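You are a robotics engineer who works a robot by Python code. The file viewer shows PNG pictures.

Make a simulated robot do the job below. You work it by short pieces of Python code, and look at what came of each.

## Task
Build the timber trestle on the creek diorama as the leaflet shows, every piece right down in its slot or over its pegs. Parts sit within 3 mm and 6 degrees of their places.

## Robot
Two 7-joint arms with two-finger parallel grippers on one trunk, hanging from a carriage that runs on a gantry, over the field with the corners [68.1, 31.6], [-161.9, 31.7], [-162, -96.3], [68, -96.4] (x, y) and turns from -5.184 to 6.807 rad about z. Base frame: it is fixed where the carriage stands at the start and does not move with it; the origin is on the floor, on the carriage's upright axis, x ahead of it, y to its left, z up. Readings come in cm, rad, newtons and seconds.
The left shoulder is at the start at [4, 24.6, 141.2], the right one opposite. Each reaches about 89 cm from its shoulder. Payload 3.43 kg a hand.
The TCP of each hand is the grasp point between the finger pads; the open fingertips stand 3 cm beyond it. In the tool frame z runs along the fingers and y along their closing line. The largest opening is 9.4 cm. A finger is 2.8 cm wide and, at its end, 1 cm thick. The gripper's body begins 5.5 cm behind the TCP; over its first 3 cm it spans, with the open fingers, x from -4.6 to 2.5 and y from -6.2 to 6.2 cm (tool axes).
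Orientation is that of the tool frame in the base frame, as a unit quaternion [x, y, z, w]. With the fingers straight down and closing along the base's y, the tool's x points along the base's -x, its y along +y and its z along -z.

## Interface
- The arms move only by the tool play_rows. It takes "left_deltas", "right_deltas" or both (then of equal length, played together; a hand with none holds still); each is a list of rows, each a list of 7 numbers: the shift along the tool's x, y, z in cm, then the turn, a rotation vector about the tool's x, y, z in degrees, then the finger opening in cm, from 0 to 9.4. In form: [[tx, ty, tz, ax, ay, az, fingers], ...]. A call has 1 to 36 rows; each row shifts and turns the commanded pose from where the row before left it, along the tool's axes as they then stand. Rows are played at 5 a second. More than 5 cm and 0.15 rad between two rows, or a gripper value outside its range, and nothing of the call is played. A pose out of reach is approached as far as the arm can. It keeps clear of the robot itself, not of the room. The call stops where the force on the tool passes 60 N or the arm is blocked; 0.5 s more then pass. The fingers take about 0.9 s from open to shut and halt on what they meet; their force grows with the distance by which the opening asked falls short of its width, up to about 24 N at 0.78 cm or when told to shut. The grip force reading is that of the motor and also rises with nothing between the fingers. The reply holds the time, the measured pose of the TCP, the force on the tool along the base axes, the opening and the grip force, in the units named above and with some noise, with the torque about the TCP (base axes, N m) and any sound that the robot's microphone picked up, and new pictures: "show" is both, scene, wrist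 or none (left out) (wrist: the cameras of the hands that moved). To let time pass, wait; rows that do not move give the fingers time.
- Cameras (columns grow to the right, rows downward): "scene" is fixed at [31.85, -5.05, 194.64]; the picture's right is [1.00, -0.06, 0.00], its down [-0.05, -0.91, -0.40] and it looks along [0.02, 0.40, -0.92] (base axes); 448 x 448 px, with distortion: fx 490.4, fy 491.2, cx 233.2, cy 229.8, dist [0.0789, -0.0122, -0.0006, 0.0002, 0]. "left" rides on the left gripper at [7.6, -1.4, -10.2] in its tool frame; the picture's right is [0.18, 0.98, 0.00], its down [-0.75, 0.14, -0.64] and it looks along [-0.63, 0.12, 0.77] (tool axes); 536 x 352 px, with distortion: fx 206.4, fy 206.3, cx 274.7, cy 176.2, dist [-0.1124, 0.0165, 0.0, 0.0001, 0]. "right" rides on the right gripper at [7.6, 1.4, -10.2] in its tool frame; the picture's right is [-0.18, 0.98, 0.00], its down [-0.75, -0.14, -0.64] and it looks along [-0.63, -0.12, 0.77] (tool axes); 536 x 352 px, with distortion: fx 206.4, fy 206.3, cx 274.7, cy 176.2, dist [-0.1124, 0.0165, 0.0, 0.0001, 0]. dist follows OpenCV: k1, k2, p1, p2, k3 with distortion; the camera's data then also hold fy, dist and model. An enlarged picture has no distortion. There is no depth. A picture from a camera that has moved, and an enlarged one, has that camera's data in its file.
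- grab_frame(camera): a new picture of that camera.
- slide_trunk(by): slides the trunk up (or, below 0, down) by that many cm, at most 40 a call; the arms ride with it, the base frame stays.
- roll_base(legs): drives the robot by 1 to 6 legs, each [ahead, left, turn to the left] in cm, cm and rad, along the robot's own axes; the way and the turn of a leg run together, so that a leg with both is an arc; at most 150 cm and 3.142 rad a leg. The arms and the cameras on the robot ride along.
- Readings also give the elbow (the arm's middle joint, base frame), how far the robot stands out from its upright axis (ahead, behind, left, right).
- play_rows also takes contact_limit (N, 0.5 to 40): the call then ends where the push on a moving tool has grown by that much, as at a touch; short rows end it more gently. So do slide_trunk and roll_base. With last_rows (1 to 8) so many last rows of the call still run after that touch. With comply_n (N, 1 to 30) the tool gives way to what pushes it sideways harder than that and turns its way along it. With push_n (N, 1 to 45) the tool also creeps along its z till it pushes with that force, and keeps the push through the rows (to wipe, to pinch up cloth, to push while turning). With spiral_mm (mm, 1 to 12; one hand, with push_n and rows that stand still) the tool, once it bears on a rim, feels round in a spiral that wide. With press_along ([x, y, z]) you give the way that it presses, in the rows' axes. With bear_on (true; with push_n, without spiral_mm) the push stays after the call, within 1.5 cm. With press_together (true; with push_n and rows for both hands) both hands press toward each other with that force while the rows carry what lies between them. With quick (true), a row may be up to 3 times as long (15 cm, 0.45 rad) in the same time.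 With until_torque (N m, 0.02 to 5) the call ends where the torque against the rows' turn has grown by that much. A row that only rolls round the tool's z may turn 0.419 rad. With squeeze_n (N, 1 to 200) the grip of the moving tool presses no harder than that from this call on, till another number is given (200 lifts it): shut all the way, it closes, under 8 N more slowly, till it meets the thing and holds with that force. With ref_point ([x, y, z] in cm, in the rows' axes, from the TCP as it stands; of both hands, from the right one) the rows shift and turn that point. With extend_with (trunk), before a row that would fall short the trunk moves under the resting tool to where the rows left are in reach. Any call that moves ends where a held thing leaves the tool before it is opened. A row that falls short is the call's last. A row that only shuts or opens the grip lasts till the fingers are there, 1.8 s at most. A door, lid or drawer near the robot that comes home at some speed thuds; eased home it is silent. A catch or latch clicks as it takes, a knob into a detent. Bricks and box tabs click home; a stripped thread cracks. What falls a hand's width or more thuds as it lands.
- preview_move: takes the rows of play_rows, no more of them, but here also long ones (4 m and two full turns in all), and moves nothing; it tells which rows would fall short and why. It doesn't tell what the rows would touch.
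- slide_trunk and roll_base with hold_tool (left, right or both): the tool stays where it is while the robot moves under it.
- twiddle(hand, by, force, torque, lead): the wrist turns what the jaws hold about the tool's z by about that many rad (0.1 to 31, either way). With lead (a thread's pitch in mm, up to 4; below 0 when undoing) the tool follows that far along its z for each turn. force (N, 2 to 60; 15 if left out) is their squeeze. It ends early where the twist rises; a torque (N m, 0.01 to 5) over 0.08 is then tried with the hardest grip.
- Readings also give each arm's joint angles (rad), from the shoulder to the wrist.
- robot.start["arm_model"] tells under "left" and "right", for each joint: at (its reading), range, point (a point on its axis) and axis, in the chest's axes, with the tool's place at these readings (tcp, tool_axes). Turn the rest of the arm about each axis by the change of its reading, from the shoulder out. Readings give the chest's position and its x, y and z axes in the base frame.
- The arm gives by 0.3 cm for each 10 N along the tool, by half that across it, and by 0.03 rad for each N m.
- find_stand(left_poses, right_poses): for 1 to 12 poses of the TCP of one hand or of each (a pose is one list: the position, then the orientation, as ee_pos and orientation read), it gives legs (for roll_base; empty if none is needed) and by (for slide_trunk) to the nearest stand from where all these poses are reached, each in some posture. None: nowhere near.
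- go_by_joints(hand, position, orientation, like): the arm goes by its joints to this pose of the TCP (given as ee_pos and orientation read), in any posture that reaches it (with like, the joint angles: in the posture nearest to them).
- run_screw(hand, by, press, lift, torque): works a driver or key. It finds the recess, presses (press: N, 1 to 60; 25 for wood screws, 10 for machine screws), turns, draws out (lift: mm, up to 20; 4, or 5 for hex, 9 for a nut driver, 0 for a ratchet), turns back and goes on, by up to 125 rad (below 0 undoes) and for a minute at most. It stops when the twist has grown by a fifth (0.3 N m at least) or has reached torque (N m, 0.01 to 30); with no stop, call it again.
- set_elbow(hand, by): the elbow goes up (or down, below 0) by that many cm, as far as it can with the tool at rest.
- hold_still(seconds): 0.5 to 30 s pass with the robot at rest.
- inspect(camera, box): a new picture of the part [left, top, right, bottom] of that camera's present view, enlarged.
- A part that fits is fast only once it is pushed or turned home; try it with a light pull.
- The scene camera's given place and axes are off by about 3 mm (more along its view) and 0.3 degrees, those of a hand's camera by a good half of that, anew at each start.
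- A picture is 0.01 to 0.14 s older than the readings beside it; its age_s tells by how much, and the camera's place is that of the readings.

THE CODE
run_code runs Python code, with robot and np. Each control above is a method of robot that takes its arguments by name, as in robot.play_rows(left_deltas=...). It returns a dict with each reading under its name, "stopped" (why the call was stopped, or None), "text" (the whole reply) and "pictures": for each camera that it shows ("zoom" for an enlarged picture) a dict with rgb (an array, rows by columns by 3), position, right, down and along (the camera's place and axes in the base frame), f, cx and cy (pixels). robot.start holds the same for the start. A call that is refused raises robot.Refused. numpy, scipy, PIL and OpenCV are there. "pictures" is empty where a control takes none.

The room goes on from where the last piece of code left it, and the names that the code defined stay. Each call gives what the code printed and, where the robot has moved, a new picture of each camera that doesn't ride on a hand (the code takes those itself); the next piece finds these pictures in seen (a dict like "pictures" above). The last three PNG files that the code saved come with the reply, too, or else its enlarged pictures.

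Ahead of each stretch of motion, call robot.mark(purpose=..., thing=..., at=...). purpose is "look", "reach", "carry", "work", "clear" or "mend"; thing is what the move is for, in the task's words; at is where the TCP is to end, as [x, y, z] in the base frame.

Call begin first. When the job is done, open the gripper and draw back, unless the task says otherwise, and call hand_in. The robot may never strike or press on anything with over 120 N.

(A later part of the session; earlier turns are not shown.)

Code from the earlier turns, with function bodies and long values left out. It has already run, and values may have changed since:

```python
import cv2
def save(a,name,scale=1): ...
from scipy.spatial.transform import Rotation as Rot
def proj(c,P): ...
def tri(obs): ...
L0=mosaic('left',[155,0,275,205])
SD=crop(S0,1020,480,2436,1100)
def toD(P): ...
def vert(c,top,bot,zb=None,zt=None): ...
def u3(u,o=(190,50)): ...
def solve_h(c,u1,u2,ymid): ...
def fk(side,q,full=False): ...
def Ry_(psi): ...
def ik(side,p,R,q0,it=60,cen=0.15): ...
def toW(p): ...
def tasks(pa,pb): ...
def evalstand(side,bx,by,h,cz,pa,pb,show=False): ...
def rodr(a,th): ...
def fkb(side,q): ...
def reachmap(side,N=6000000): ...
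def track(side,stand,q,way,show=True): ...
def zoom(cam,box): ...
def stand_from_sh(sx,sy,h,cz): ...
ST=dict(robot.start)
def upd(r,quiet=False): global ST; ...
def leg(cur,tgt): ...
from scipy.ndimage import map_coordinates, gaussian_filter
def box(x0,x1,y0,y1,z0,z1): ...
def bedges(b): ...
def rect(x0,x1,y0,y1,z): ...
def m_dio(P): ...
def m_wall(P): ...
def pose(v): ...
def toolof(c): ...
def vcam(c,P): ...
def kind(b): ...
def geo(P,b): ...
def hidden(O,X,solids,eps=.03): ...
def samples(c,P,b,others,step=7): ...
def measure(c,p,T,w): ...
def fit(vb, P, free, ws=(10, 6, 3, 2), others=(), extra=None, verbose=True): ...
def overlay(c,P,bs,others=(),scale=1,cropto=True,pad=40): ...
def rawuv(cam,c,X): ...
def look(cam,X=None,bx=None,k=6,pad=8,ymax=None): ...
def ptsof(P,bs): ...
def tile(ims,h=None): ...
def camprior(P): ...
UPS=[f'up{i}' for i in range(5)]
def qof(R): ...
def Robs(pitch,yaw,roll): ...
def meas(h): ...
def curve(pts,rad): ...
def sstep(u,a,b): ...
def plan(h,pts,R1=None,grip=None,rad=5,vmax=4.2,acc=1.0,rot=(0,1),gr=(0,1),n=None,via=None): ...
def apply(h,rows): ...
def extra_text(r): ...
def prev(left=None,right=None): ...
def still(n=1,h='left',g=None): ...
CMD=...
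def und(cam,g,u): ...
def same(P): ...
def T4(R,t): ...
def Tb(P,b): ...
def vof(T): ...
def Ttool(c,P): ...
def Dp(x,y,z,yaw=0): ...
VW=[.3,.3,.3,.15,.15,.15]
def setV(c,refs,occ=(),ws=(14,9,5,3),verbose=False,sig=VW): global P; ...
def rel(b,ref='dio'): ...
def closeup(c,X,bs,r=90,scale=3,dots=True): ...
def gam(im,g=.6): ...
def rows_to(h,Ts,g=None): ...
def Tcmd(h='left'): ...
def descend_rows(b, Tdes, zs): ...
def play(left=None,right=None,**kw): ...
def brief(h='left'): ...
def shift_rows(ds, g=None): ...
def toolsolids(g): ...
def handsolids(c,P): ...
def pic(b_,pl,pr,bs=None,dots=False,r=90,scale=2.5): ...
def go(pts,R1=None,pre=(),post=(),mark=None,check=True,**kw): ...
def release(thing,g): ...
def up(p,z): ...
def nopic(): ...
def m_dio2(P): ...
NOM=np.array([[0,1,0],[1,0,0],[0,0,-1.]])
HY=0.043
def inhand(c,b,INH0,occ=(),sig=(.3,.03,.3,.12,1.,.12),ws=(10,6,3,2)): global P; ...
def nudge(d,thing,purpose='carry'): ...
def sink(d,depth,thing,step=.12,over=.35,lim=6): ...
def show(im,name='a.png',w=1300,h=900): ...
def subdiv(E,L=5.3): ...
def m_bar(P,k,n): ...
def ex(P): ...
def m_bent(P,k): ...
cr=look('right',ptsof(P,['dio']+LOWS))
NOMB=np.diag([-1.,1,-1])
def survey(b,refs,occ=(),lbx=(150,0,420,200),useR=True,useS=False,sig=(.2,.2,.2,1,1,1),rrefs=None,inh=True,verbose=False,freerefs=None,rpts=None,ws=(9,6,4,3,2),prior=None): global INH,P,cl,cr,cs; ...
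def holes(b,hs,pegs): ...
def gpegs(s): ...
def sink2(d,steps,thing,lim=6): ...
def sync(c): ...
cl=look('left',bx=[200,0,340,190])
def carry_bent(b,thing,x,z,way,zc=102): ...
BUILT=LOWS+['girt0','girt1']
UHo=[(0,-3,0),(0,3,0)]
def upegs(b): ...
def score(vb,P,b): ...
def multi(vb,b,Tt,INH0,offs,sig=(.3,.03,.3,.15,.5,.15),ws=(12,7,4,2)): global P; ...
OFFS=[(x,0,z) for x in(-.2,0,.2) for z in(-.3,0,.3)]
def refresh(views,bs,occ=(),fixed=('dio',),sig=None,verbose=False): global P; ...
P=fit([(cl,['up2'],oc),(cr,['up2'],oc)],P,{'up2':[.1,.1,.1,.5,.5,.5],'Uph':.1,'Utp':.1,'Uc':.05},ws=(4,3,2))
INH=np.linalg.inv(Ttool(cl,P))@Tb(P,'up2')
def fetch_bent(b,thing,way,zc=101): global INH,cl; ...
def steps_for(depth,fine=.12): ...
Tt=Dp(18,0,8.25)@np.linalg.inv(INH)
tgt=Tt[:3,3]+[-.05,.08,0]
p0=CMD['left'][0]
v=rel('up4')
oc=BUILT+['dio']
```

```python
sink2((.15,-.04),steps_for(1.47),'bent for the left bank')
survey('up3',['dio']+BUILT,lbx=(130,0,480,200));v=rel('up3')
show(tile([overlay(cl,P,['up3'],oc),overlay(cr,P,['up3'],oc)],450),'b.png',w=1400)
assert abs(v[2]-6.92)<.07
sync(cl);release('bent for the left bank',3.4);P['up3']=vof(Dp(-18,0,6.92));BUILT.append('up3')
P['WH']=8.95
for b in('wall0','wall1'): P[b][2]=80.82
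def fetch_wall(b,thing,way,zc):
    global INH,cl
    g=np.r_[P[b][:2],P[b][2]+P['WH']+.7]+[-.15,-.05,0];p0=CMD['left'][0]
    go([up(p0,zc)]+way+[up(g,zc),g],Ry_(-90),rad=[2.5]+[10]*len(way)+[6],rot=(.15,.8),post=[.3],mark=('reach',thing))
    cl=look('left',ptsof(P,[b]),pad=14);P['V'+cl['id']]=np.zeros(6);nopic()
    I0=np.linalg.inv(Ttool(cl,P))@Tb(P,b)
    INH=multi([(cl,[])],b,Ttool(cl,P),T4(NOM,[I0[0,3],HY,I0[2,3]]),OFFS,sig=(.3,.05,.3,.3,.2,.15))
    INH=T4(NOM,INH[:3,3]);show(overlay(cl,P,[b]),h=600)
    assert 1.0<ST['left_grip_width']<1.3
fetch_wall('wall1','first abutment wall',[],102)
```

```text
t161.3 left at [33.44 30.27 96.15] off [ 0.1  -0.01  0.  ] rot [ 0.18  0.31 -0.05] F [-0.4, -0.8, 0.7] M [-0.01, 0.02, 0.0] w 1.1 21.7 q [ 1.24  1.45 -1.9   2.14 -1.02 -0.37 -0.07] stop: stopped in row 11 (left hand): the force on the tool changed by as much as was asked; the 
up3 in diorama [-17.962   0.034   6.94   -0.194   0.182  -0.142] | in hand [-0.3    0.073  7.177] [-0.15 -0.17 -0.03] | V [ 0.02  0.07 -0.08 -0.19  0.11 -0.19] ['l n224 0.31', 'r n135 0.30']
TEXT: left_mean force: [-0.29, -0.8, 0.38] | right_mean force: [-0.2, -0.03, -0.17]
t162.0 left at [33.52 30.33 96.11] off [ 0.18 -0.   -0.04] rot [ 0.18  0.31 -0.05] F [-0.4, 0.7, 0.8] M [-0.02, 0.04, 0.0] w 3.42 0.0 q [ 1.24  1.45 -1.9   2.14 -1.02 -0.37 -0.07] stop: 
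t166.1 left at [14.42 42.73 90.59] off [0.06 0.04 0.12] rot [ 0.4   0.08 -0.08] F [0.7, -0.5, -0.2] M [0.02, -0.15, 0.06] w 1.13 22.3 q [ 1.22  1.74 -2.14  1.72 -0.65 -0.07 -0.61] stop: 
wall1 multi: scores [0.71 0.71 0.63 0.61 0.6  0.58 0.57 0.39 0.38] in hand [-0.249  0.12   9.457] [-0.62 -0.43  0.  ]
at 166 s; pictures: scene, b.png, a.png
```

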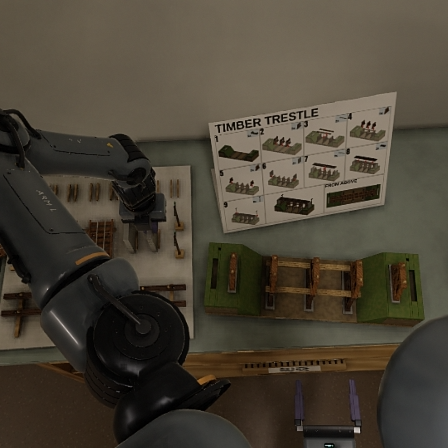

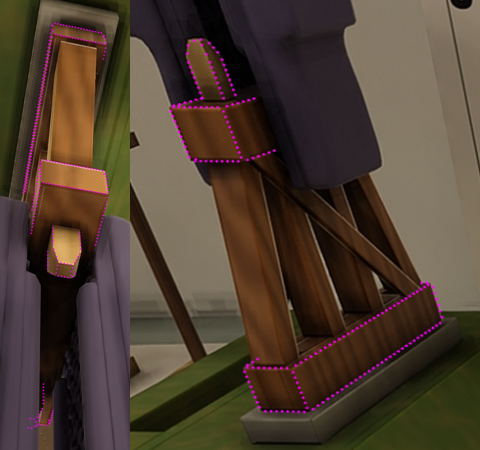

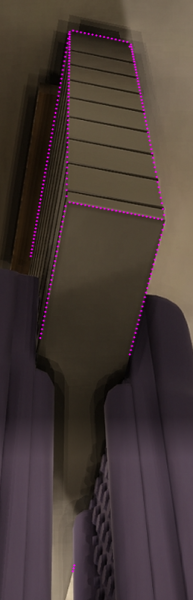

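```python
INH=T4(NOM,[-.2,HY,9.62])
Tt=Dp(22.2,0,6.32+.6)@np.linalg.inv(INH);tgt=Tt[:3,3]+[0,.1,0];p0=CMD['left'][0]
go([up(p0,107.5),(30,33,107.5),up(tgt,107.5),tgt],Ry_(-90+P['dio'][5]),rad=[6,10,3.5],rot=(.2,.8),mark=('carry','first abutment wall'))
def survey_m(b,refs,lbx,offs=OFFS,**kw):
    global INH,P
    I0=INH.copy();survey(b,refs,lbx=lbx,**kw)
    INH=multi([(cl,refs),(cr,refs)],b,Ttool(cl,P),I0,offs)
    P=fit([(cl,[b],refs),(cr,[b],refs)],P,{b:[.1,.1,.1,.5,.5,.5]},ws=(3,2),verbose=False);INH=np.linalg.inv(Ttool(cl,P))@Tb(P,b);print(b,rel(b))
oc=BUILT+['dio']
survey_m('wall1',oc,(60,0,400,200))
show(tile([overlay(cl,P,['wall1'],oc),overlay(cr,P,['wall1'],oc),gam(closeup(cr,Dp(22.2,-3.6,6.8)[:3,3],None,dots=False))],600),w=1500)
```

```text
t171.5 left at [73.42 25.76 98.55] off [ 0.19 -0.09 -0.02] rot [0.01 0.16 0.11] F [1.0, 1.0, -0.3] M [0.02, 0.02, 0.0] w 1.13 21.6 q [ 1.5   0.25 -2.02  1.04 -1.13  0.17  0.18] stop: 
wall1 in diorama [22.143  0.048  6.835 -0.507 -0.107 -0.067] | in hand [-0.299  0.08   9.616] [-0.32 -0.35  0.24] | V [-0.05 -0.07 -0.03 -0.1   0.1   0.1 ] ['l n174 0.48', 'r n192 0.57']
wall1 multi: scores [0.72 0.72 0.72 0.72 0.65 0.64 0.64 0.51 0.43] in hand [-0.289  0.076  9.555] [-0.22 -0.42  0.12]
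wall1 [22.143  0.058  6.896 -0.581 -0.07   0.008]
at 171 s; pictures: scene, a.png
```

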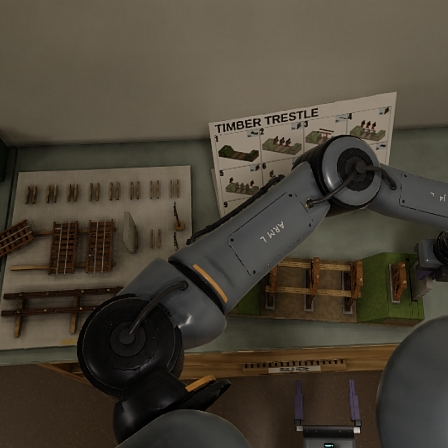

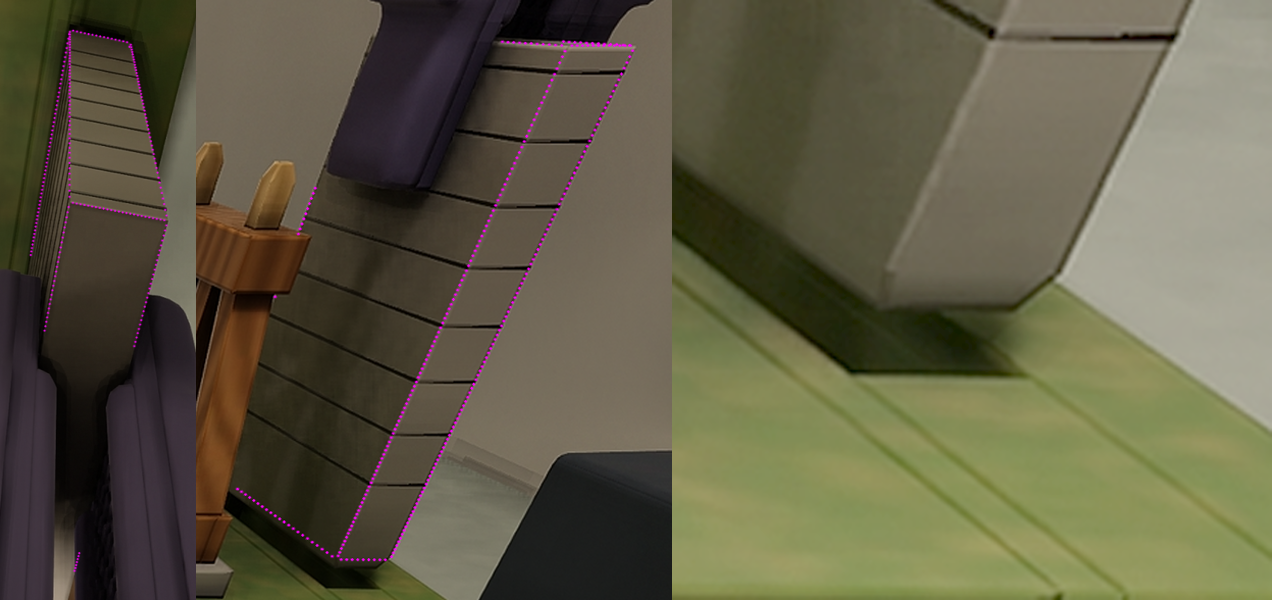

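```python
P=fit([(cl,['wall1'],oc),(cr,['wall1'],oc)],P,{'wall1':[.1,.1,.2,.5,.5,.5],'WH':.2},ws=(4,3,2));print(rel('wall1'));INH=np.linalg.inv(Ttool(cl,P))@Tb(P,'wall1')
v=rel('wall1')
nudge((22.2-v[0],-v[1]*.9,-.22),'first abutment wall')
survey('wall1',oc,lbx=(60,0,400,200))
pic('',(22.2,3.6,6.8),(22.2,-3.6,6.6))
```

```text
l80/wall1 n173 med0.35 in83%  r81/wall1 n187 med0.52 in89%
  wall1 [73.2   25.625 88.997 -0.508 -0.078 -6.362] +- [0.005 0.012 0.053 0.063 0.041 0.072]
  WH 8.881(0.051)
[22.143  0.073  6.967 -0.508 -0.078  0.072]
t172.2 left at [73.23 25.7  98.33] off [-0.05 -0.08 -0.02] rot [0.01 0.16 0.11] F [-0.4, 0.4, -1.7] M [0.02, 0.01, -0.01] w 1.13 22.3 q [ 1.49  0.25 -2.02  1.03 -1.13  0.17  0.18] stop: 
wall1 in diorama [22.28  -0.045  6.719 -0.443 -0.086 -0.04 ] | in hand [-0.278  0.074  9.506] [-0.27 -0.33  0.17] | V [-0.02  0.01 -0.04 -0.05 -0.07  0.07] ['l n178 0.37', 'r n193 0.54']
at 172 s; pictures: scene, a.png
```

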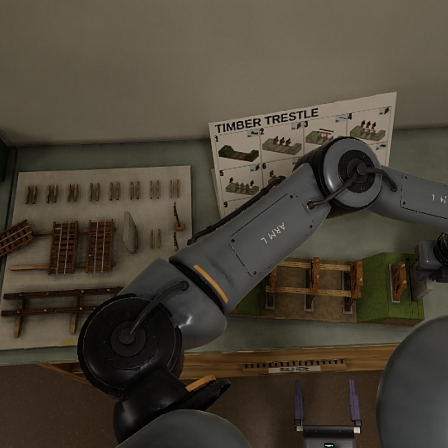

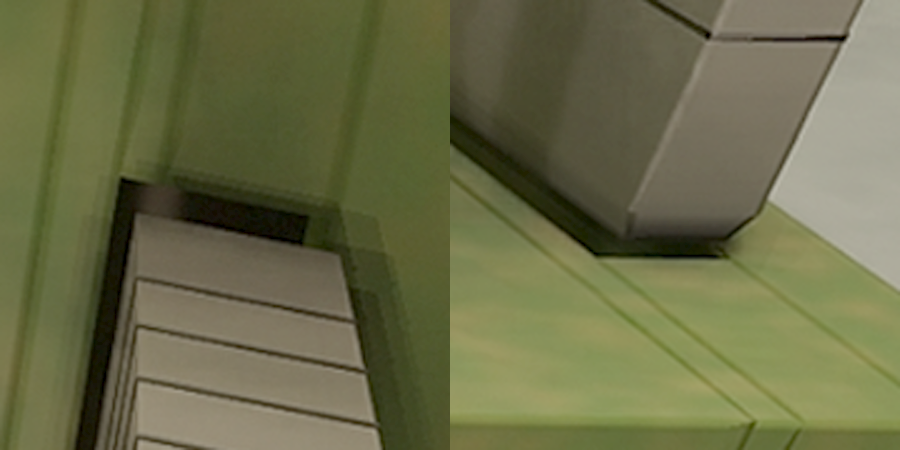

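```python
sink((-.05,.04),1.25,'first abutment wall',step=.13)
def m_dio3(P):
    E,S=m_dio2(P);return E,S
survey('wall1',oc,lbx=(60,0,400,200))
pic('',(22.2,3.6,6.4),(22.2,-3.6,6.4))
```

```text
t175.7 left at [73.36 25.63 96.76] off [ 0.13 -0.19  0.  ] rot [0.01 0.16 0.11] F [-0.3, -0.3, 0.4] M [0.03, -0.02, 0.02] w 1.13 21.8 q [ 1.46  0.23 -2.03  1.   -1.11  0.16  0.17] stop: stopped in row 14 (left hand): the force on the tool changed by as much as was asked; the 
wall1 in diorama [22.154 -0.02   5.25  -0.334  0.124 -0.007] | in hand [-0.271  0.054  9.494] [-0.05 -0.31  0.14] | V [ 0.01  0.05 -0.12 -0.   -0.03 -0.05] ['l n123 0.16', 'r n150 0.34']
at 176 s; pictures: scene, a.png
```

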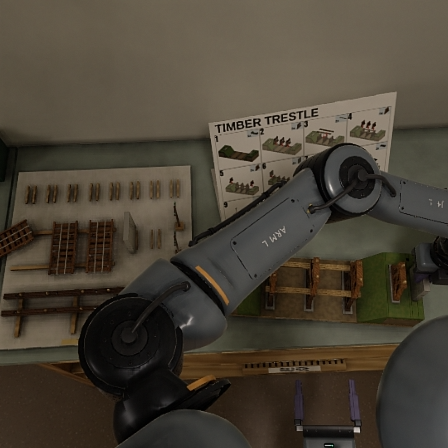

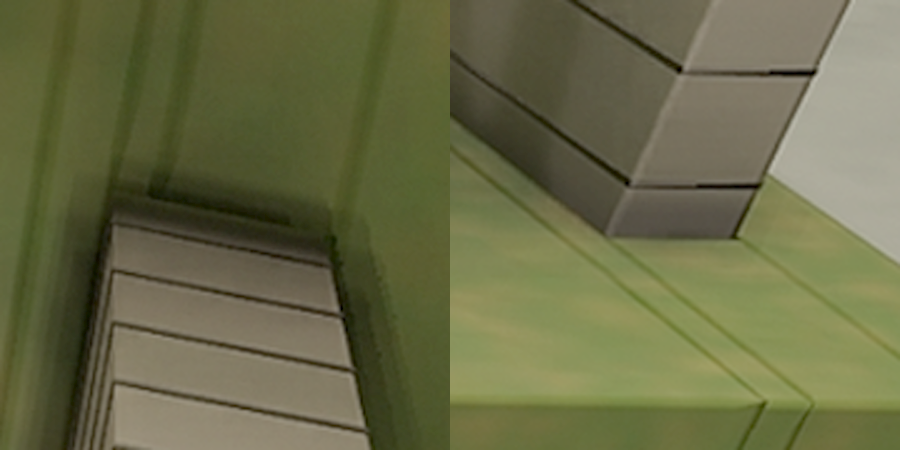

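```python
c=vcam(cr,P);zs=np.arange(4.2,6.8,.02)
prof=np.array([[map_coordinates(cr['rgb'][...,j].astype(float),proj(c,np.array([Dp(x,-7.5,z)[:3,3] for x in np.linspace(19,21,9)])).T[::-1],order=1).mean() for j in range(3)] for z in zs])
rg=prof[:,0]/prof[:,1];i=np.argmax(np.abs(np.diff(rg)));print('turf layer bottom',zs[i]+.01)
c=vcam(SD,P)
for z in(5.0,5.1,5.2,5.3): print(z,proj(c,Dp(-21.565,3.643,z)[:3,3]),proj(c,Dp(-22.835,3.643,z)[:3,3]))
save(gam(cv2.resize(SD['rgb'][125:165,85:135],None,fx=10,fy=10,interpolation=cv2.INTER_CUBIC)),'a.png')
```

```text
turf layer bottom 4.949999999999984
5.0 [128.832 150.29 ] [ 96.255 148.429]
5.1 [128.758 149.414] [ 96.154 147.553]
5.2 [128.684 148.538] [ 96.054 146.675]
5.3 [128.609 147.659] [ 95.953 145.795]
at 176 s; pictures: a.png
```

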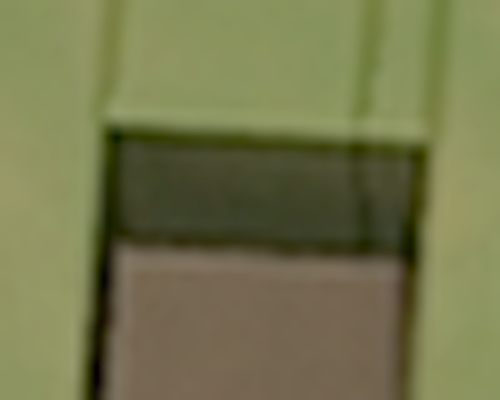

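```python
sync(cl);release('first abutment wall',2.8);P['wall1']=vof(Dp(22.2,0,5.24));BUILT.append('wall1')
P['wall0'][2]=81.1
fetch_wall('wall0','second abutment wall',[(35,33,102.5)],103)
INH=T4(NOM,[INH[0,3],HY,INH[2,3]])
Tt=Dp(-22.2,0,6.32+.3+.5)@np.linalg.inv(INH);tgt=Tt[:3,3]+[0,0,0];p0=CMD['left'][0]
go([up(p0,104),(13,33,104.5),up(tgt,104),tgt],Ry_(-90+P['dio'][5]),rad=[5,6,3],rot=(.2,.8),mark=('carry','second abutment wall'))
oc=BUILT+['dio']
survey_m('wall0',oc,(130,0,480,200))
pic('',(-22.2,3.6,6.8),(-22.2,-3.6,6.8))
```

```text
TEXT: left_mean force: [0.14, 0.26, 0.03] | right_mean force: [-0.15, -0.11, 0.07]
t176.4 left at [73.36 25.63 96.76] off [ 0.14 -0.19 -0.01] rot [0.01 0.16 0.11] F [0.0, 0.8, 0.2] M [0.0, 0.0, 0.0] w 2.84 0.1 q [ 1.46  0.23 -2.03  1.   -1.11  0.16  0.17] stop: 
t182.3 left at [ 9.11 42.71 91.07] off [ 0.26 -0.02  0.39] rot [0.24 0.08 0.16] F [-0.3, 0.2, 0.1] M [-0.02, 0.0, 0.03] w 1.16 21.3 q [ 1.51  1.91 -2.33  1.69 -0.75 -0.07 -0.81] stop: 
wall0 multi: scores [0.79 0.79 0.63 0.61 0.61 0.59 0.55 0.51 0.51] in hand [-0.182 -0.02   9.77 ] [ 0.35 -0.35  0.04]
t185.6 left at [29.13 30.69 99.21] off [ 0.02 -0.02  0.29] rot [ 0.26  0.23 -0.3 ] F [0.3, 0.5, -0.6] M [-0.04, -0.01, -0.02] w 1.15 20.4 q [ 1.35  1.64 -1.93  2.24 -1.09 -0.34 -0.15] stop: 
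wall0 in diorama [-22.326   0.149   7.174  -0.229   0.425  -0.534] | in hand [-0.217  0.01   9.951] [ 0.19 -0.19  0.17] | V [-0.03  0.05 -0.09 -0.2   0.17 -0.18] ['l n187 0.40', 'r n178 0.28']
wall0 multi: scores [0.65 0.65 0.65 0.57 0.56 0.56 0.56 0.48 0.44] in hand [-0.217  0.013  9.951] [ 0.17 -0.2   0.12]
wall0 [-22.326   0.148   7.174  -0.229   0.422  -0.538]
at 186 s; pictures: scene, a.png
```

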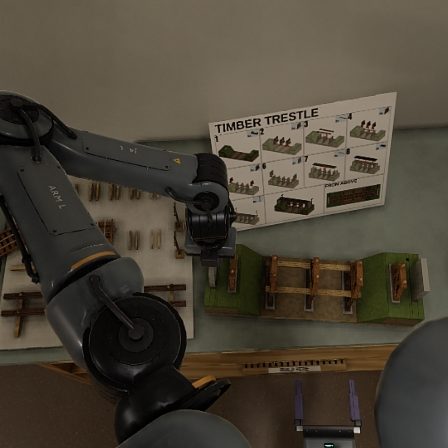

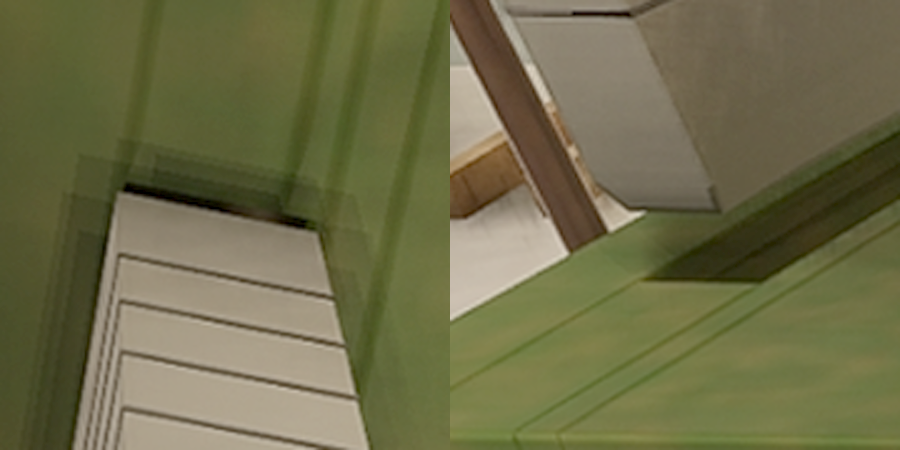

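```python
def nudge(d,thing,yaw=0,purpose='carry',rx=0,ry=0,about=None):
    R=Tb(P,'dio')[:3,:3];T=Tcmd();c=T[:3,3] if about is None else np.array(about);Ts=[]
    for f in(.6,1):
        Rr=Rot.from_rotvec(R@np.radians([rx,ry,yaw])*f).as_matrix();Ts.append(T4(Rr@T[:3,:3],c+Rr@(T[:3,3]-c)+R@np.array(d,float)*f))
    rows=rows_to('left',Ts)
    robot.mark(purpose=purpose,thing=thing,at=[round(float(v),2) for v in apply('left',rows)[0]]);return play(rows)
nudge((.11,-.12,-.36),'second abutment wall',yaw=.25)
survey('wall0',oc,lbx=(130,0,480,200));v=rel('wall0')
if abs(v[1])<.07 and abs(v[0]+22.2)<.1 and abs(v[5])<.45:
    sink((-.6*(v[0]+22.2),-.7*v[1]),v[2]-5.24,'second abutment wall',step=.14)
    survey('wall0',oc,lbx=(130,0,480,200))
pic('',(-22.2,3.6,6.4),(-22.2,-3.6,6.4))
```

```text
t186.5 left at [29.26 30.46 98.81] off [ 0.06 -0.12  0.25] rot [ 0.25  0.07 -0.14] F [0.0, -0.1, -0.6] M [0.0, -0.01, 0.04] w 1.15 21.1 q [ 1.34  1.63 -1.94  2.25 -1.08 -0.35 -0.13] stop: 
wall0 in diorama [-22.173  -0.052   6.92   -0.166   0.359  -0.08 ] | in hand [-0.217  0.011  9.945] [ 0.18 -0.2   0.19] | V [-0.04 -0.01 -0.14 -0.1   0.06 -0.08] ['l n183 0.41', 'r n173 0.29']
t189.9 left at [29.21 30.61 97.22] off [ 0.02 -0.    0.  ] rot [ 0.25  0.07 -0.14] F [0.5, -0.5, 0.6] M [0.04, 0.0, 0.01] w 1.15 20.9 q [ 1.31  1.61 -1.96  2.21 -1.02 -0.37 -0.16] stop: stopped in row 15 (left hand): the force on the tool changed by as much as was asked; the 
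wall0 in diorama [-22.195  -0.014   5.228  -0.161   0.413   0.12 ] | in hand [-0.218  0.016  9.936] [ 0.27 -0.23  0.15] | V [-0.11  0.1  -0.07 -0.11  0.05  0.01] ['l n126 0.20', 'r n144 0.20']
at 190 s; pictures: scene, a.png
```

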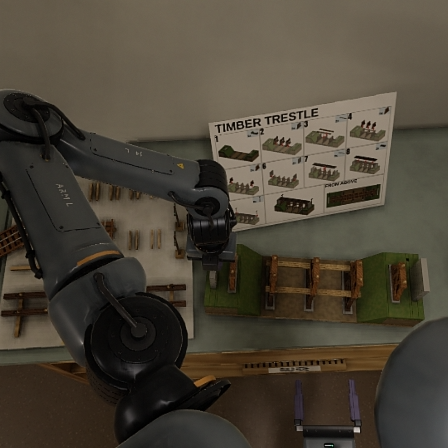

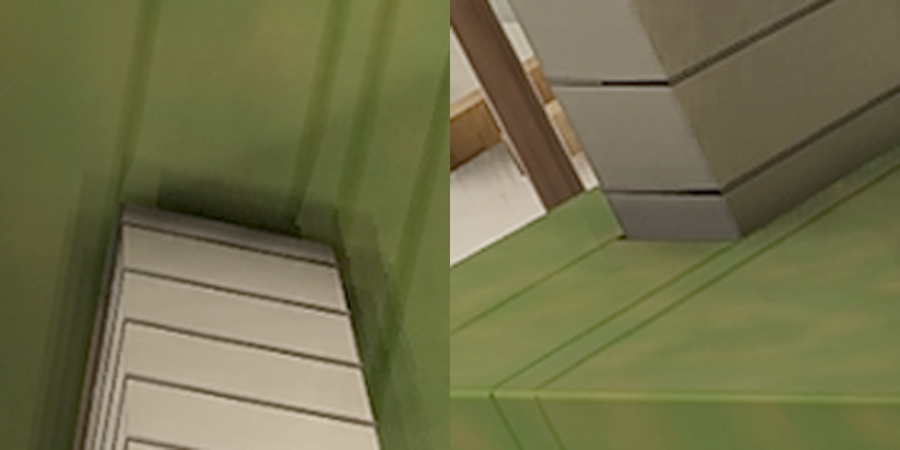

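```python
sync(cl);release('second abutment wall',2.6);P['wall0']=vof(Dp(-22.2,0,5.24));BUILT.append('wall0')
g=np.array([P['str0'][0],P['str0'][1]-.05,87.0]);p0=CMD['left'][0]
go([up(p0,102),(10,29.5,101),up(g,95),g],Ry_(0),rad=[2.5,8,5],rot=(.12,.8),mark=('reach','first stringer'))
cl=look('left',bx=[130,0,420,190]);setV(cl,['str0','str1'],ws=(18,12,8,5,3),sig=[.2,.2,.2,.08,.08,.08],verbose=True);print(Ttool(cl,P)[:3,3])
cr=look('right',ptsof(P,['dio']+UPS));cs=look('scene',ptsof(P,['dio']+UPS),pad=3);setV(cr,['dio'],BUILT)
cs['id']='sc';P['Vsc']=np.zeros(6)
refresh([cr,cs],BUILT,verbose=True)
for b in BUILT: print(b,rel(b))
show(overlay(cr,P,UPS+['wall0','wall1'],BUILT+['dio']),w=1700);show(overlay(cs,P,UPS+['wall0','wall1'],BUILT+['dio']),'b.png')
```

```text
TEXT: left_mean force: [0.25, -0.18, 0.23] | right_mean force: [-0.56, -0.37, 0.28]
t190.8 left at [29.21 30.61 97.22] off [ 0.03 -0.05  0.03] rot [ 0.25  0.07 -0.14] F [-0.4, -0.9, 0.1] M [-0.02, -0.01, 0.03] w 2.64 0.1 q [ 1.31  1.61 -1.96  2.21 -1.01 -0.37 -0.16] stop: 
t197.5 left at [ 1.29 29.43 86.95] off [ 0.22 -0.02 -0.05] rot [ 0.11 -0.11 -0.23] F [-0.2, -1.0, 1.0] M [0.02, -0.01, 0.02] w 2.64 0.2 q [ 1.65  2.33 -2.57  1.83 -0.66 -0.26  0.42] stop: 
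l93/str0 n579 med0.58 in67%  l93/str1 n420 med0.52 in69%
  Vl93 [-0.061 -0.055  0.114  0.023 -0.057  0.018] +- [0.008 0.006 0.009 0.068 0.068 0.017]
[ 0.999 29.337 87.081]
Traceback (most recent call last):
  File "code65", line 8, in <module>
    refresh([cr,cs],BUILT,verbose=True)
    ~~~~~~~^^^^^^^^^^^^^^^^^^^^^^^^^^^^
  File "code51", line 25, in refresh
    P=fit([(c,list(fixed)+list(bs),occ) for c in views],P,fr,ws=(5,3,2),verbose=verbose)
KeyError: 'scene'
at 198 s; pictures: scene, 1517_zoom.png, 1518_zoom.png, 1519_zoom.png
```

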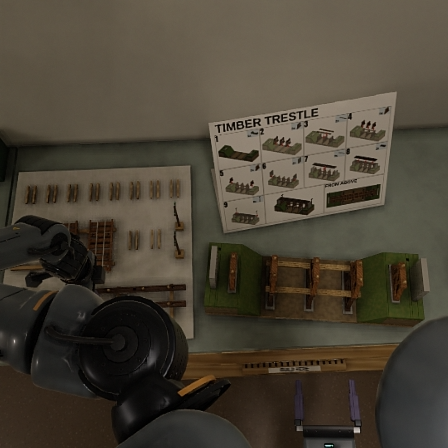

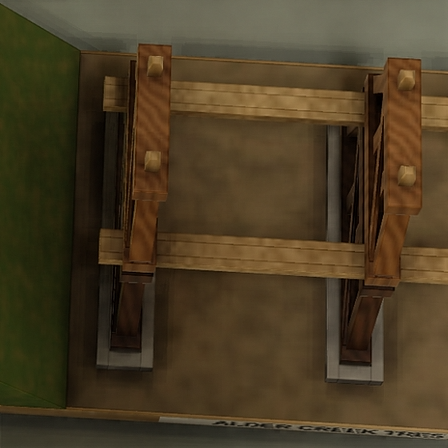

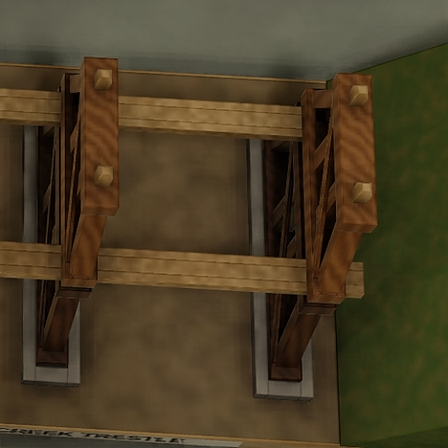

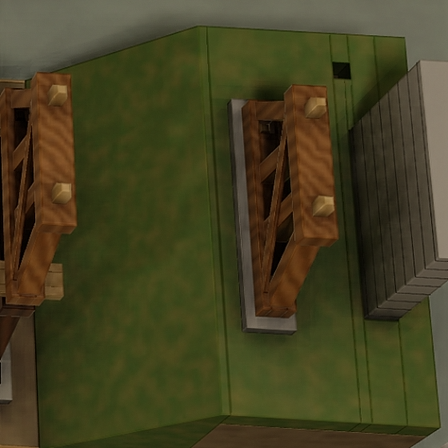

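```python
P.pop('Vsc');cs['id']='sc_'
def refresh(views,bs,occ=(),fixed=('dio',),verbose=False):
    global P
    fr={b:([.03,.03,.02,.05,.4,.2] if kind(b) in('low','up','wall') else [.05,.05,.04,.1,.05,.2]) for b in bs}
    fr.update({'V'+c['id']:VW for c in views if c['cam']!='scene'})
    if any(c['cam']=='scene' for c in views): fr['Escene']=[.03,.03,.03,.02,.02,.02]
    P=fit([(c,list(fixed)+list(bs),occ) for c in views],P,fr,ws=(5,3,2),verbose=verbose)
refresh([cr,cs],BUILT)
for b in BUILT: print(b,rel(b))
print(P['Escene'])
CMD['left']=(Ttool(cl,P)[:3,3].copy(),CMD['left'][1])
g=np.array([P['str0'][0],P['str0'][1],P['str0'][2]+3.25])
go([g],acc=.6,post=[.3],mark=('reach','first stringer'))
cl=look('left',bx=[200,0,340,190]);P['V'+cl['id']]=np.zeros(6)
INH=multi([(cl,[])],'str0',Ttool(cl,P),T4(NOMB,[0,HY,3.25]),[(x,0,z) for x in(-.15,.15) for z in(-.15,0,.15)],sig=(.3,.03,.3,.3,.3,.15))
show(tile([overlay(cl,P,['str0']),overlay(cr,P,UPS+['wall0','wall1'],BUILT+['dio'])],500),w=1800)
```

```text
low0 [-9.001  0.022 -0.69  -0.016  0.016  0.138]
low1 [-0.003  0.015 -0.691 -0.038  0.087 -0.037]
low2 [ 9.004 -0.037 -0.687  0.003  0.168  0.016]
girt0 [ 0.029 -3.     6.313  0.032  0.002 -0.091]
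girt1 [-0.015  3.009  6.308  0.086 -0.018 -0.27 ]
up2 [ 9.034 -0.042  6.919 -0.005 -0.01  -0.145]
up1 [-0.006  0.017  6.92  -0.013 -0.083  0.035]
up0 [-9.014  0.008  6.915 -0.005 -0.059  0.104]
up4 [18.035  0.017  6.944 -0.018 -0.021 -0.096]
up3 [-17.981   0.016   6.936  -0.013   0.042   0.064]
wall1 [22.192 -0.017  5.242  0.005 -0.126 -0.014]
wall0 [-22.193   0.031   5.179   0.005  -0.061   0.187]
[-0.097 -0.162 -0.108 -0.27  -0.274 -0.408]
t199.4 left at [ 1.23 29.72 84.96] off [ 0.16  0.22 -0.05] rot [ 0.11 -0.11 -0.23] F [-0.1, -0.6, 0.2] M [-0.05, -0.04, 0.02] w 1.12 20.3 q [ 1.83  2.44 -2.56  1.75 -0.78 -0.33  0.29] stop: 
str0 multi: scores [0.81 0.78 0.78 0.78 0.77 0.73] in hand [-0.084  0.073  3.504] [ 0.25  0.12 -0.07]
at 199 s; pictures: scene, a.png
```

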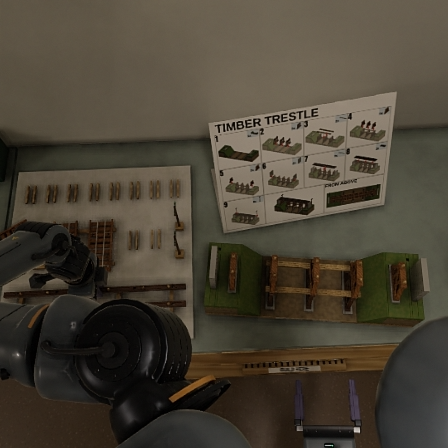

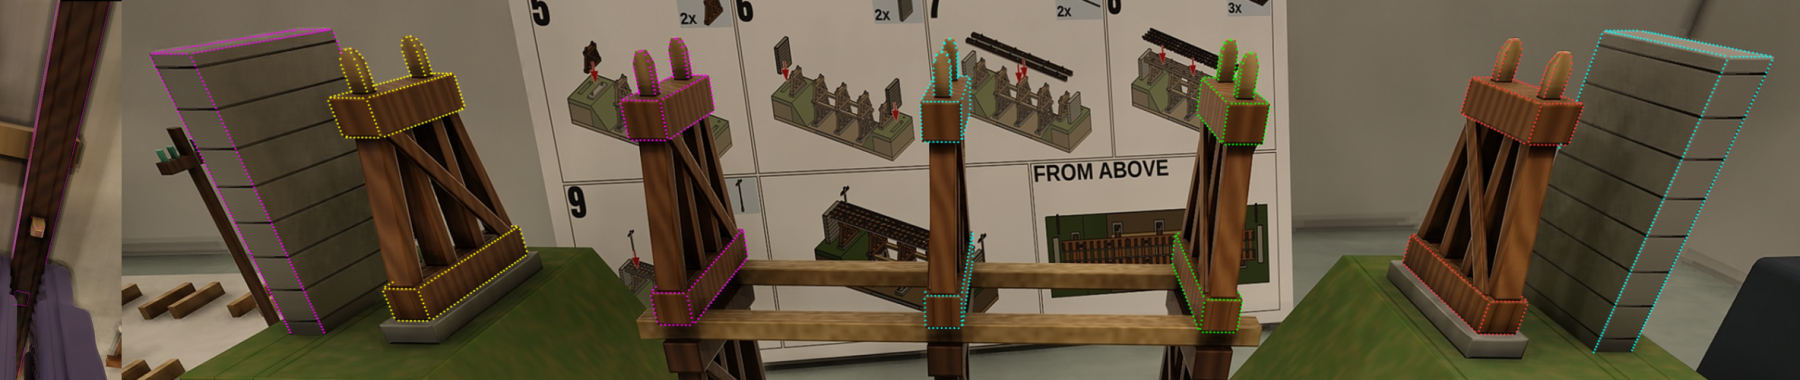

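```python
INH=T4(NOMB,[INH[0,3],HY,3.4]);Tt=Dp(0,1.8,14.75)@np.linalg.inv(INH);tgt=Tt[:3,3]+[-.05,0,0];p0=CMD['left'][0];print(tgt)
go([up(p0,103),up(tgt,103),tgt],Ry_(P['dio'][5]),rad=[4.5,2.5],rot=(.3,.8),acc=.7,vmax=3.6,mark=('carry','first stringer'))
oc=BUILT+['dio']
survey('str0',oc,useS=True,lbx=(100,0,420,200),ws=(16,10,6,4,3,2))
SH=[(x,0,0) for x in(-18,-9,0,9,18)];ORD=['up3','up0','up1','up2','up4']
def spegs(s): return [(b,(0,1.8*s,P['UH']+P['Uph'])) for b in ORD]
holes('str0',SH,spegs(1))
show(overlay(cs,P,['str0'],oc),w=1500);show(overlay(cr,P,['str0'],oc),'b.png',w=1600)
```

```text
[ 51.251  29.789 100.18 ]
t204.7 left at [ 51.48  29.52 100.01] off [ 0.23 -0.27 -0.17] rot [ 0.01  0.11 -0.1 ] F [0.1, 0.6, -0.1] M [-0.03, 0.0, 0.01] w 1.11 20.1 q [ 1.4   0.97 -1.78  1.86 -1.26 -0.2   1.78] stop: 
str0 in diorama [-0.06   1.629 14.657 -0.13   0.244 -0.028] | in hand [-0.014  0.056  3.311] [0.25 0.09 0.03] | V [-0.03  0.03 -0.05 -0.05 -0.04 -0.06] ['l n402 0.35', 'r n547 0.46', 's n319 0.33']
hole - peg tip: [-0.08 -0.18  0.72] [-0.04 -0.18  0.7 ] [-0.04 -0.19  0.66] [-0.1  -0.13  0.62] [-0.1  -0.2   0.56]
at 205 s; pictures: scene, a.png, b.png
```

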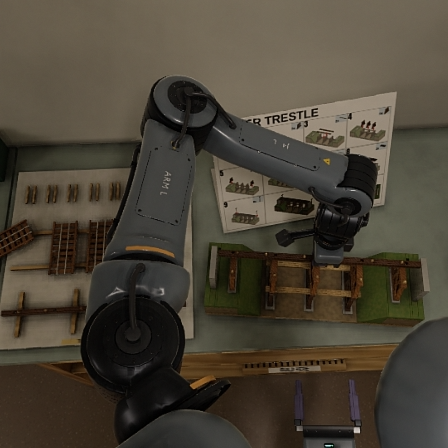

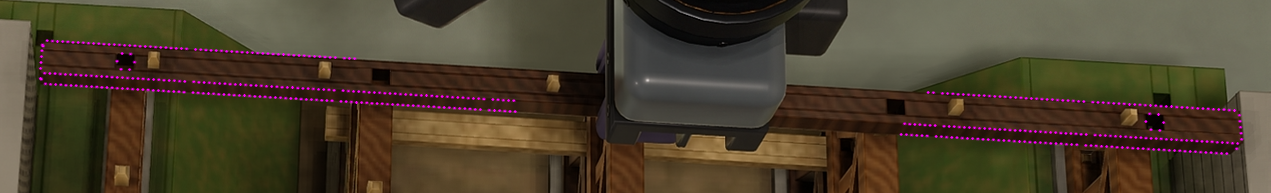

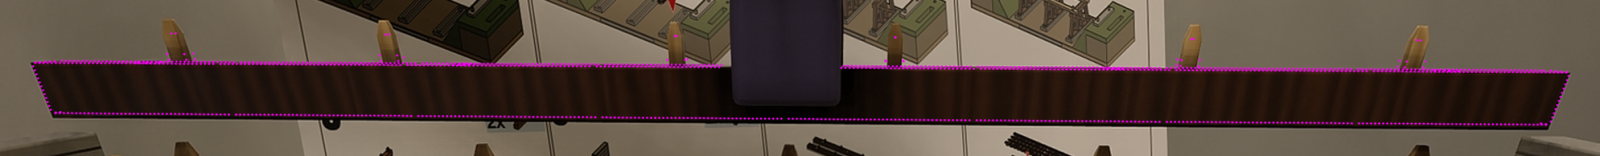

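```python
P['Sph']=.9
nudge((.06,.16,-.35),'first stringer')
survey('str0',oc,useS=True,lbx=(100,0,420,200),freerefs={'Sph':.1})
o=holes('str0',SH,spegs(1));print(P['Sph'])
show(gam(tile([closeup(cr,Dp(x,1.8,14.4)[:3,3],None,r=70,dots=False) for x in(-18,0,18)])),w=1300)
```

```text
t205.2 left at [51.35 29.73 99.91] off [ 0.02 -0.21  0.08] rot [ 0.01  0.11 -0.1 ] F [-0.3, -0.1, -0.4] M [0.01, -0.01, -0.01] w 1.11 20.3 q [ 1.4   0.97 -1.79  1.86 -1.25 -0.19  1.78] stop: 
str0 in diorama [-0.08   1.789 14.466 -0.049  0.244 -0.017] | in hand [-0.005  0.058  3.313] [0.13 0.1  0.04] | V [-0.04 -0.07  0.09  0.06 -0.04 -0.11] ['l n413 0.32', 'r n581 0.46', 's n319 0.34']
hole - peg tip: [-0.1  -0.02  0.53] [-0.06 -0.02  0.51] [-0.06 -0.03  0.47] [-0.12  0.03  0.43] [-0.12 -0.03  0.36]
0.9047918842544072
at 205 s; pictures: scene, a.png
```

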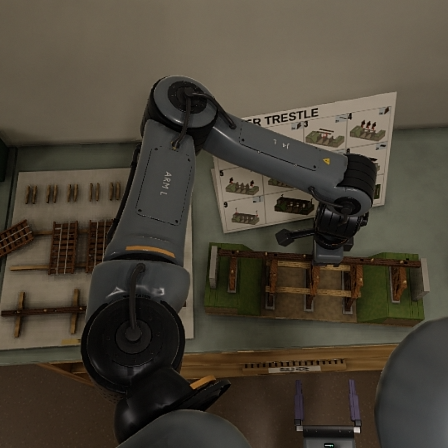

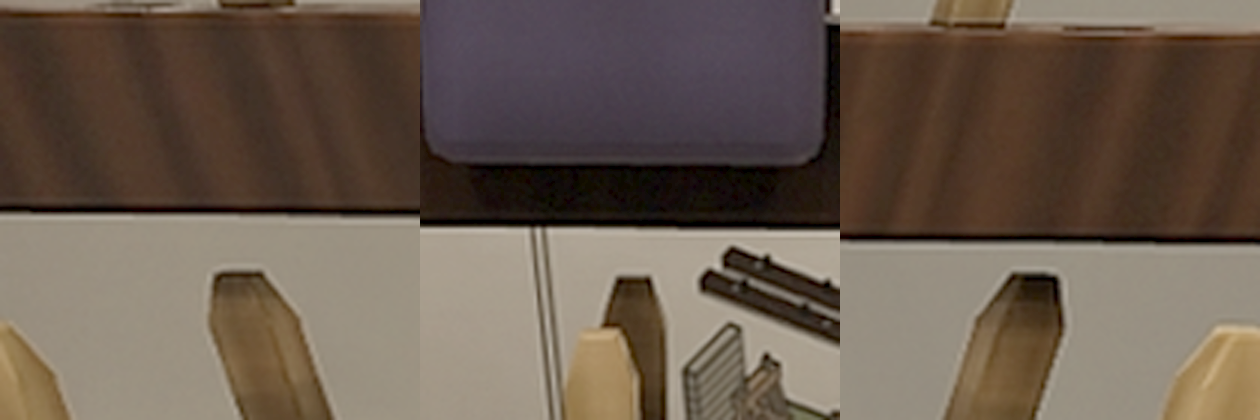

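```python
P['Sh']=1.2;P['str1'][2]-=.1;P['str0']=vof(Tb(P,'str0')@T4(np.eye(3),[0,0,-.11]));INH=np.linalg.inv(Ttool(cl,P))@Tb(P,'str0')
sink2((.08,.01),[.12,.12,.12,.15,.15,.2,.2,.15,.12,.12,.12,.12,.12],'first stringer')
survey('str0',oc,useS=True,lbx=(100,0,420,200))
o=holes('str0',SH,spegs(1))
show(overlay(cr,P,['str0']+ORD,oc),w=1700)
```

```text
t208.0 left at [51.51 29.81 98.28] off [ 0.1  -0.13  0.  ] rot [ 0.12  0.11 -0.1 ] F [0.0, -0.2, 1.0] M [-0.04, -0.13, -0.01] w 1.11 20.3 q [ 1.37  0.96 -1.79  1.83 -1.22 -0.21  1.75] stop: stopped in row 11 (left hand): the force on the tool changed by as much as was asked; the 
str0 in diorama [ 0.036  1.864 12.945 -0.104 -0.006  0.057] | in hand [0.031 0.077 3.345] [ 0.25  0.03 -0.14] | V [-0.06 -0.14 -0.05  0.06 -0.06 -0.02] ['l n359 0.86', 'r n763 0.25', 's n314 0.69']
hole - peg tip: [ 0.01  0.03 -1.07] [ 0.06  0.05 -1.05] [ 0.05  0.05 -1.05] [-0.    0.11 -1.05] [ 0.    0.06 -1.08]
at 208 s; pictures: scene, a.png
```

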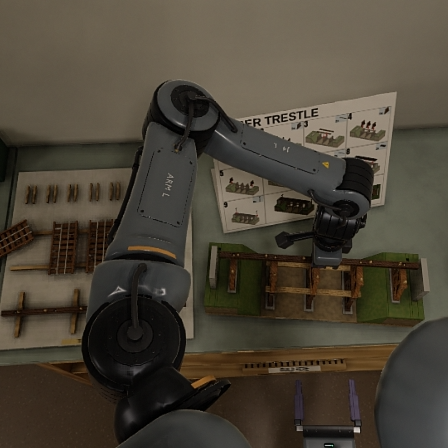

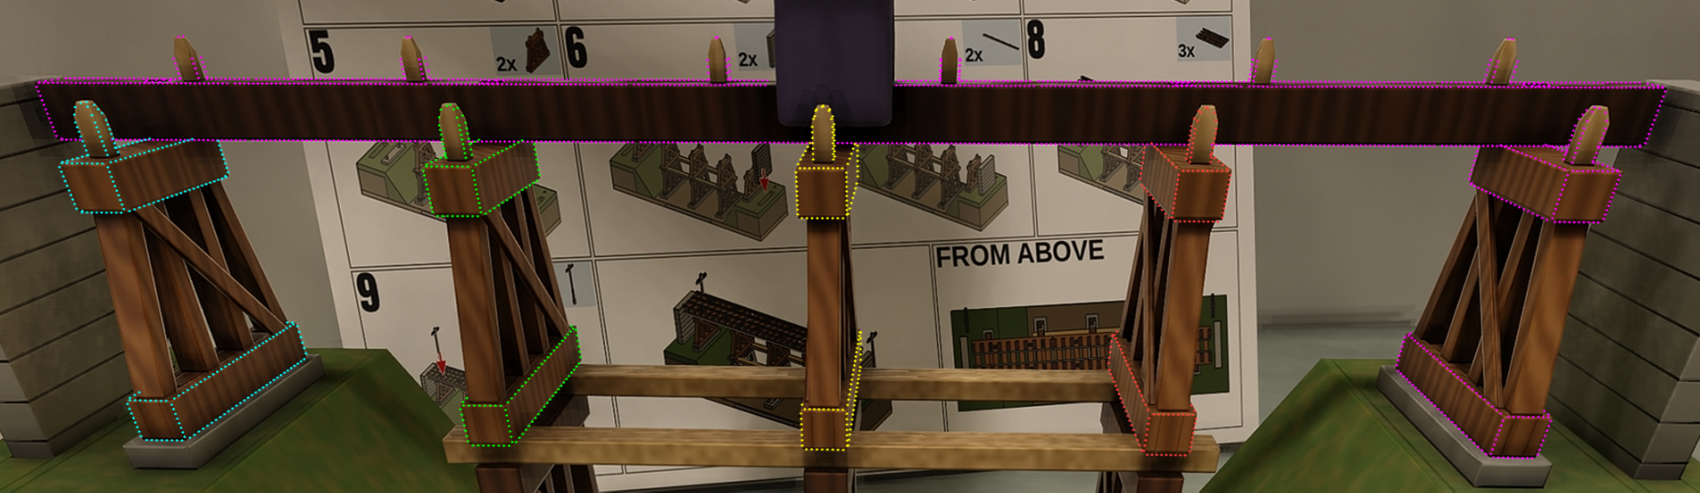

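```python
sync(cl);release('first stringer',2.6);P['str0']=vof(Dp(0.02,1.82,12.93));BUILT.append('str0');nopic()
g=np.array([P['str1'][0],P['str1'][1],86.8]);p0=CMD['left'][0]
go([up(p0,103),(12,26,101.5),up(g,95),g],Ry_(0),rad=[2.5,8,5],rot=(.12,.8),mark=('reach','second stringer'))
cl=look('left',bx=[180,0,360,190]);P['V'+cl['id']]=np.zeros(6)
I=multi([(cl,[])],'str1',Ttool(cl,P),np.linalg.inv(Ttool(cl,P))@Tb(P,'str1'),[(x,y,0) for x in(-.15,.15) for y in(-.15,0,.15)],sig=(.3,.3,.15,.1,.1,.3))
d=Ttool(cl,P)[:3,:3]@(I[:3,3]-[0,HY,3.3]);print(d)
go([CMD['left'][0]+d],acc=.6,post=[.3],mark=('reach','second stringer'))
cl=look('left',bx=[200,0,340,190]);P['V'+cl['id']]=np.zeros(6)
INH=multi([(cl,[])],'str1',Ttool(cl,P),T4(NOMB,[0,HY,3.3]),[(x,0,z) for x in(-.15,.15) for z in(-.15,0,.15)],sig=(.3,.03,.3,.3,.3,.15))
assert 1.0<ST['left_grip_width']<1.3 and 3.05<INH[2,3]<3.7
sync(cl)
INH=T4(NOMB,[INH[0,3],HY,INH[2,3]]);Tt=Dp(0,-1.8,14.6)@np.linalg.inv(INH);tgt=Tt[:3,3]+[0,.1,0];p0=CMD['left'][0];print(tgt)
go([up(p0,103.5),up(tgt,103.5),tgt],Ry_(P['dio'][5]),rad=[4.5,2.5],rot=(.3,.8),acc=.7,vmax=3.6,mark=('carry','second stringer'))
oc=BUILT+['dio']
survey('str1',oc,useS=True,lbx=(130,0,450,200),ws=(16,10,6,4,3,2))
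holes('str1',SH,spegs(-1))
show(overlay(cs,P,['str1'],oc),w=1300);show(overlay(cr,P,['str1'],oc),'b.png',w=1300)
```

```text
TEXT: left_mean force: [-0.09, -0.01, 0.4] | right_mean force: [-0.23, 0.5, -0.05]
t208.5 left at [51.42 29.85 98.4 ] off [-0.01 -0.02  0.08] rot [ 0.12  0.11 -0.1 ] F [-0.4, 0.1, 0.1] M [0.02, 0.01, -0.02] w 2.61 0.0 q [ 1.37  0.96 -1.79  1.83 -1.22 -0.21  1.75] stop: 
t213.2 left at [ 1.3  25.89 86.85] off [0.24 0.39 0.05] rot [ 0.23  0.23 -0.23] F [-0.2, 0.0, -0.1] M [-0.01, -0.02, 0.02] w 2.61 0.1 q [ 0.93  1.79 -2.56  1.92  0.04 -0.23  0.83] stop: 
str1 multi: scores [0.64 0.63 0.42 0.4  0.16 0.14] in hand [-0.013 -0.231  5.533] [-0.05 -0.02  0.07]
[ 0.006 -0.266 -2.234]
t215.1 left at [ 1.25 25.5  84.64] off [0.18 0.26 0.07] rot [ 0.23  0.23 -0.23] F [0.8, 0.1, -0.4] M [-0.01, 0.0, 0.01] w 1.1 21.2 q [ 0.8   1.65 -2.53  1.86  0.17 -0.24  0.92] stop: 
str1 multi: scores [0.75 0.73 0.73 0.73 0.71 0.69] in hand [0.163 0.057 2.886] [ 0.08  0.15 -0.21]
Traceback (most recent call last):
  File "code70", line 11, in <module>
    assert 1.0<ST['left_grip_width']<1.3 and 3.05<INH[2,3]<3.7
           ^^^^^^^^^^^^^^^^^^^^^^^^^^^^^^^^^^^^^^^^^^^^^^^^^^^
AssertionError
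at 215 s; pictures: scene, a.png
```

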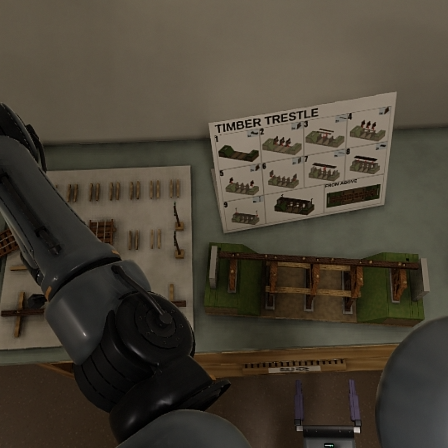

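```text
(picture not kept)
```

```python
INH=T4(NOMB,[INH[0,3],HY,3.0]);Tt=Dp(0,-1.8,14.6)@np.linalg.inv(INH);tgt=Tt[:3,3]+[0,.1,0];p0=CMD['left'][0];print(tgt)
go([up(p0,103.2),up(tgt,103.2),tgt],Ry_(P['dio'][5]),rad=[4.5,2.5],rot=(.3,.8),acc=.7,vmax=3.6,mark=('carry','second stringer'))
oc=BUILT+['dio']
survey('str1',oc,useS=True,lbx=(130,0,450,200),ws=(16,10,6,4,3,2))
holes('str1',SH,spegs(-1))
show(overlay(cs,P,['str1'],oc),w=1300);show(overlay(cr,P,['str1'],oc),'b.png',w=1600)
```

```text
[51.143 26.284 99.63 ]
t220.5 left at [51.33 26.37 99.61] off [ 0.19  0.09 -0.02] rot [ 0.34 -0.02 -0.1 ] F [0.2, -0.6, -1.7] M [0.01, 0.0, 0.0] w 1.09 21.7 q [ 1.33  0.94 -1.73  1.93 -1.29 -0.26  1.87] stop: 
str1 in diorama [ 0.105 -1.681 15.061  0.622  0.588 -0.231] | in hand [0.31  0.049 3.095] [-0.02  1.17  0.1 ] | V [-0.   -0.22  0.52  0.17 -0.38 -0.19] ['l n400 0.36', 'r n127 0.83', 's n192 0.59']
hole - peg tip: [0.08 0.17 1.23] [0.12 0.15 1.16] [0.12 0.1  1.06] [0.08 0.12 0.97] [0.07 0.03 0.85]
at 220 s; pictures: scene, a.png, b.png
```

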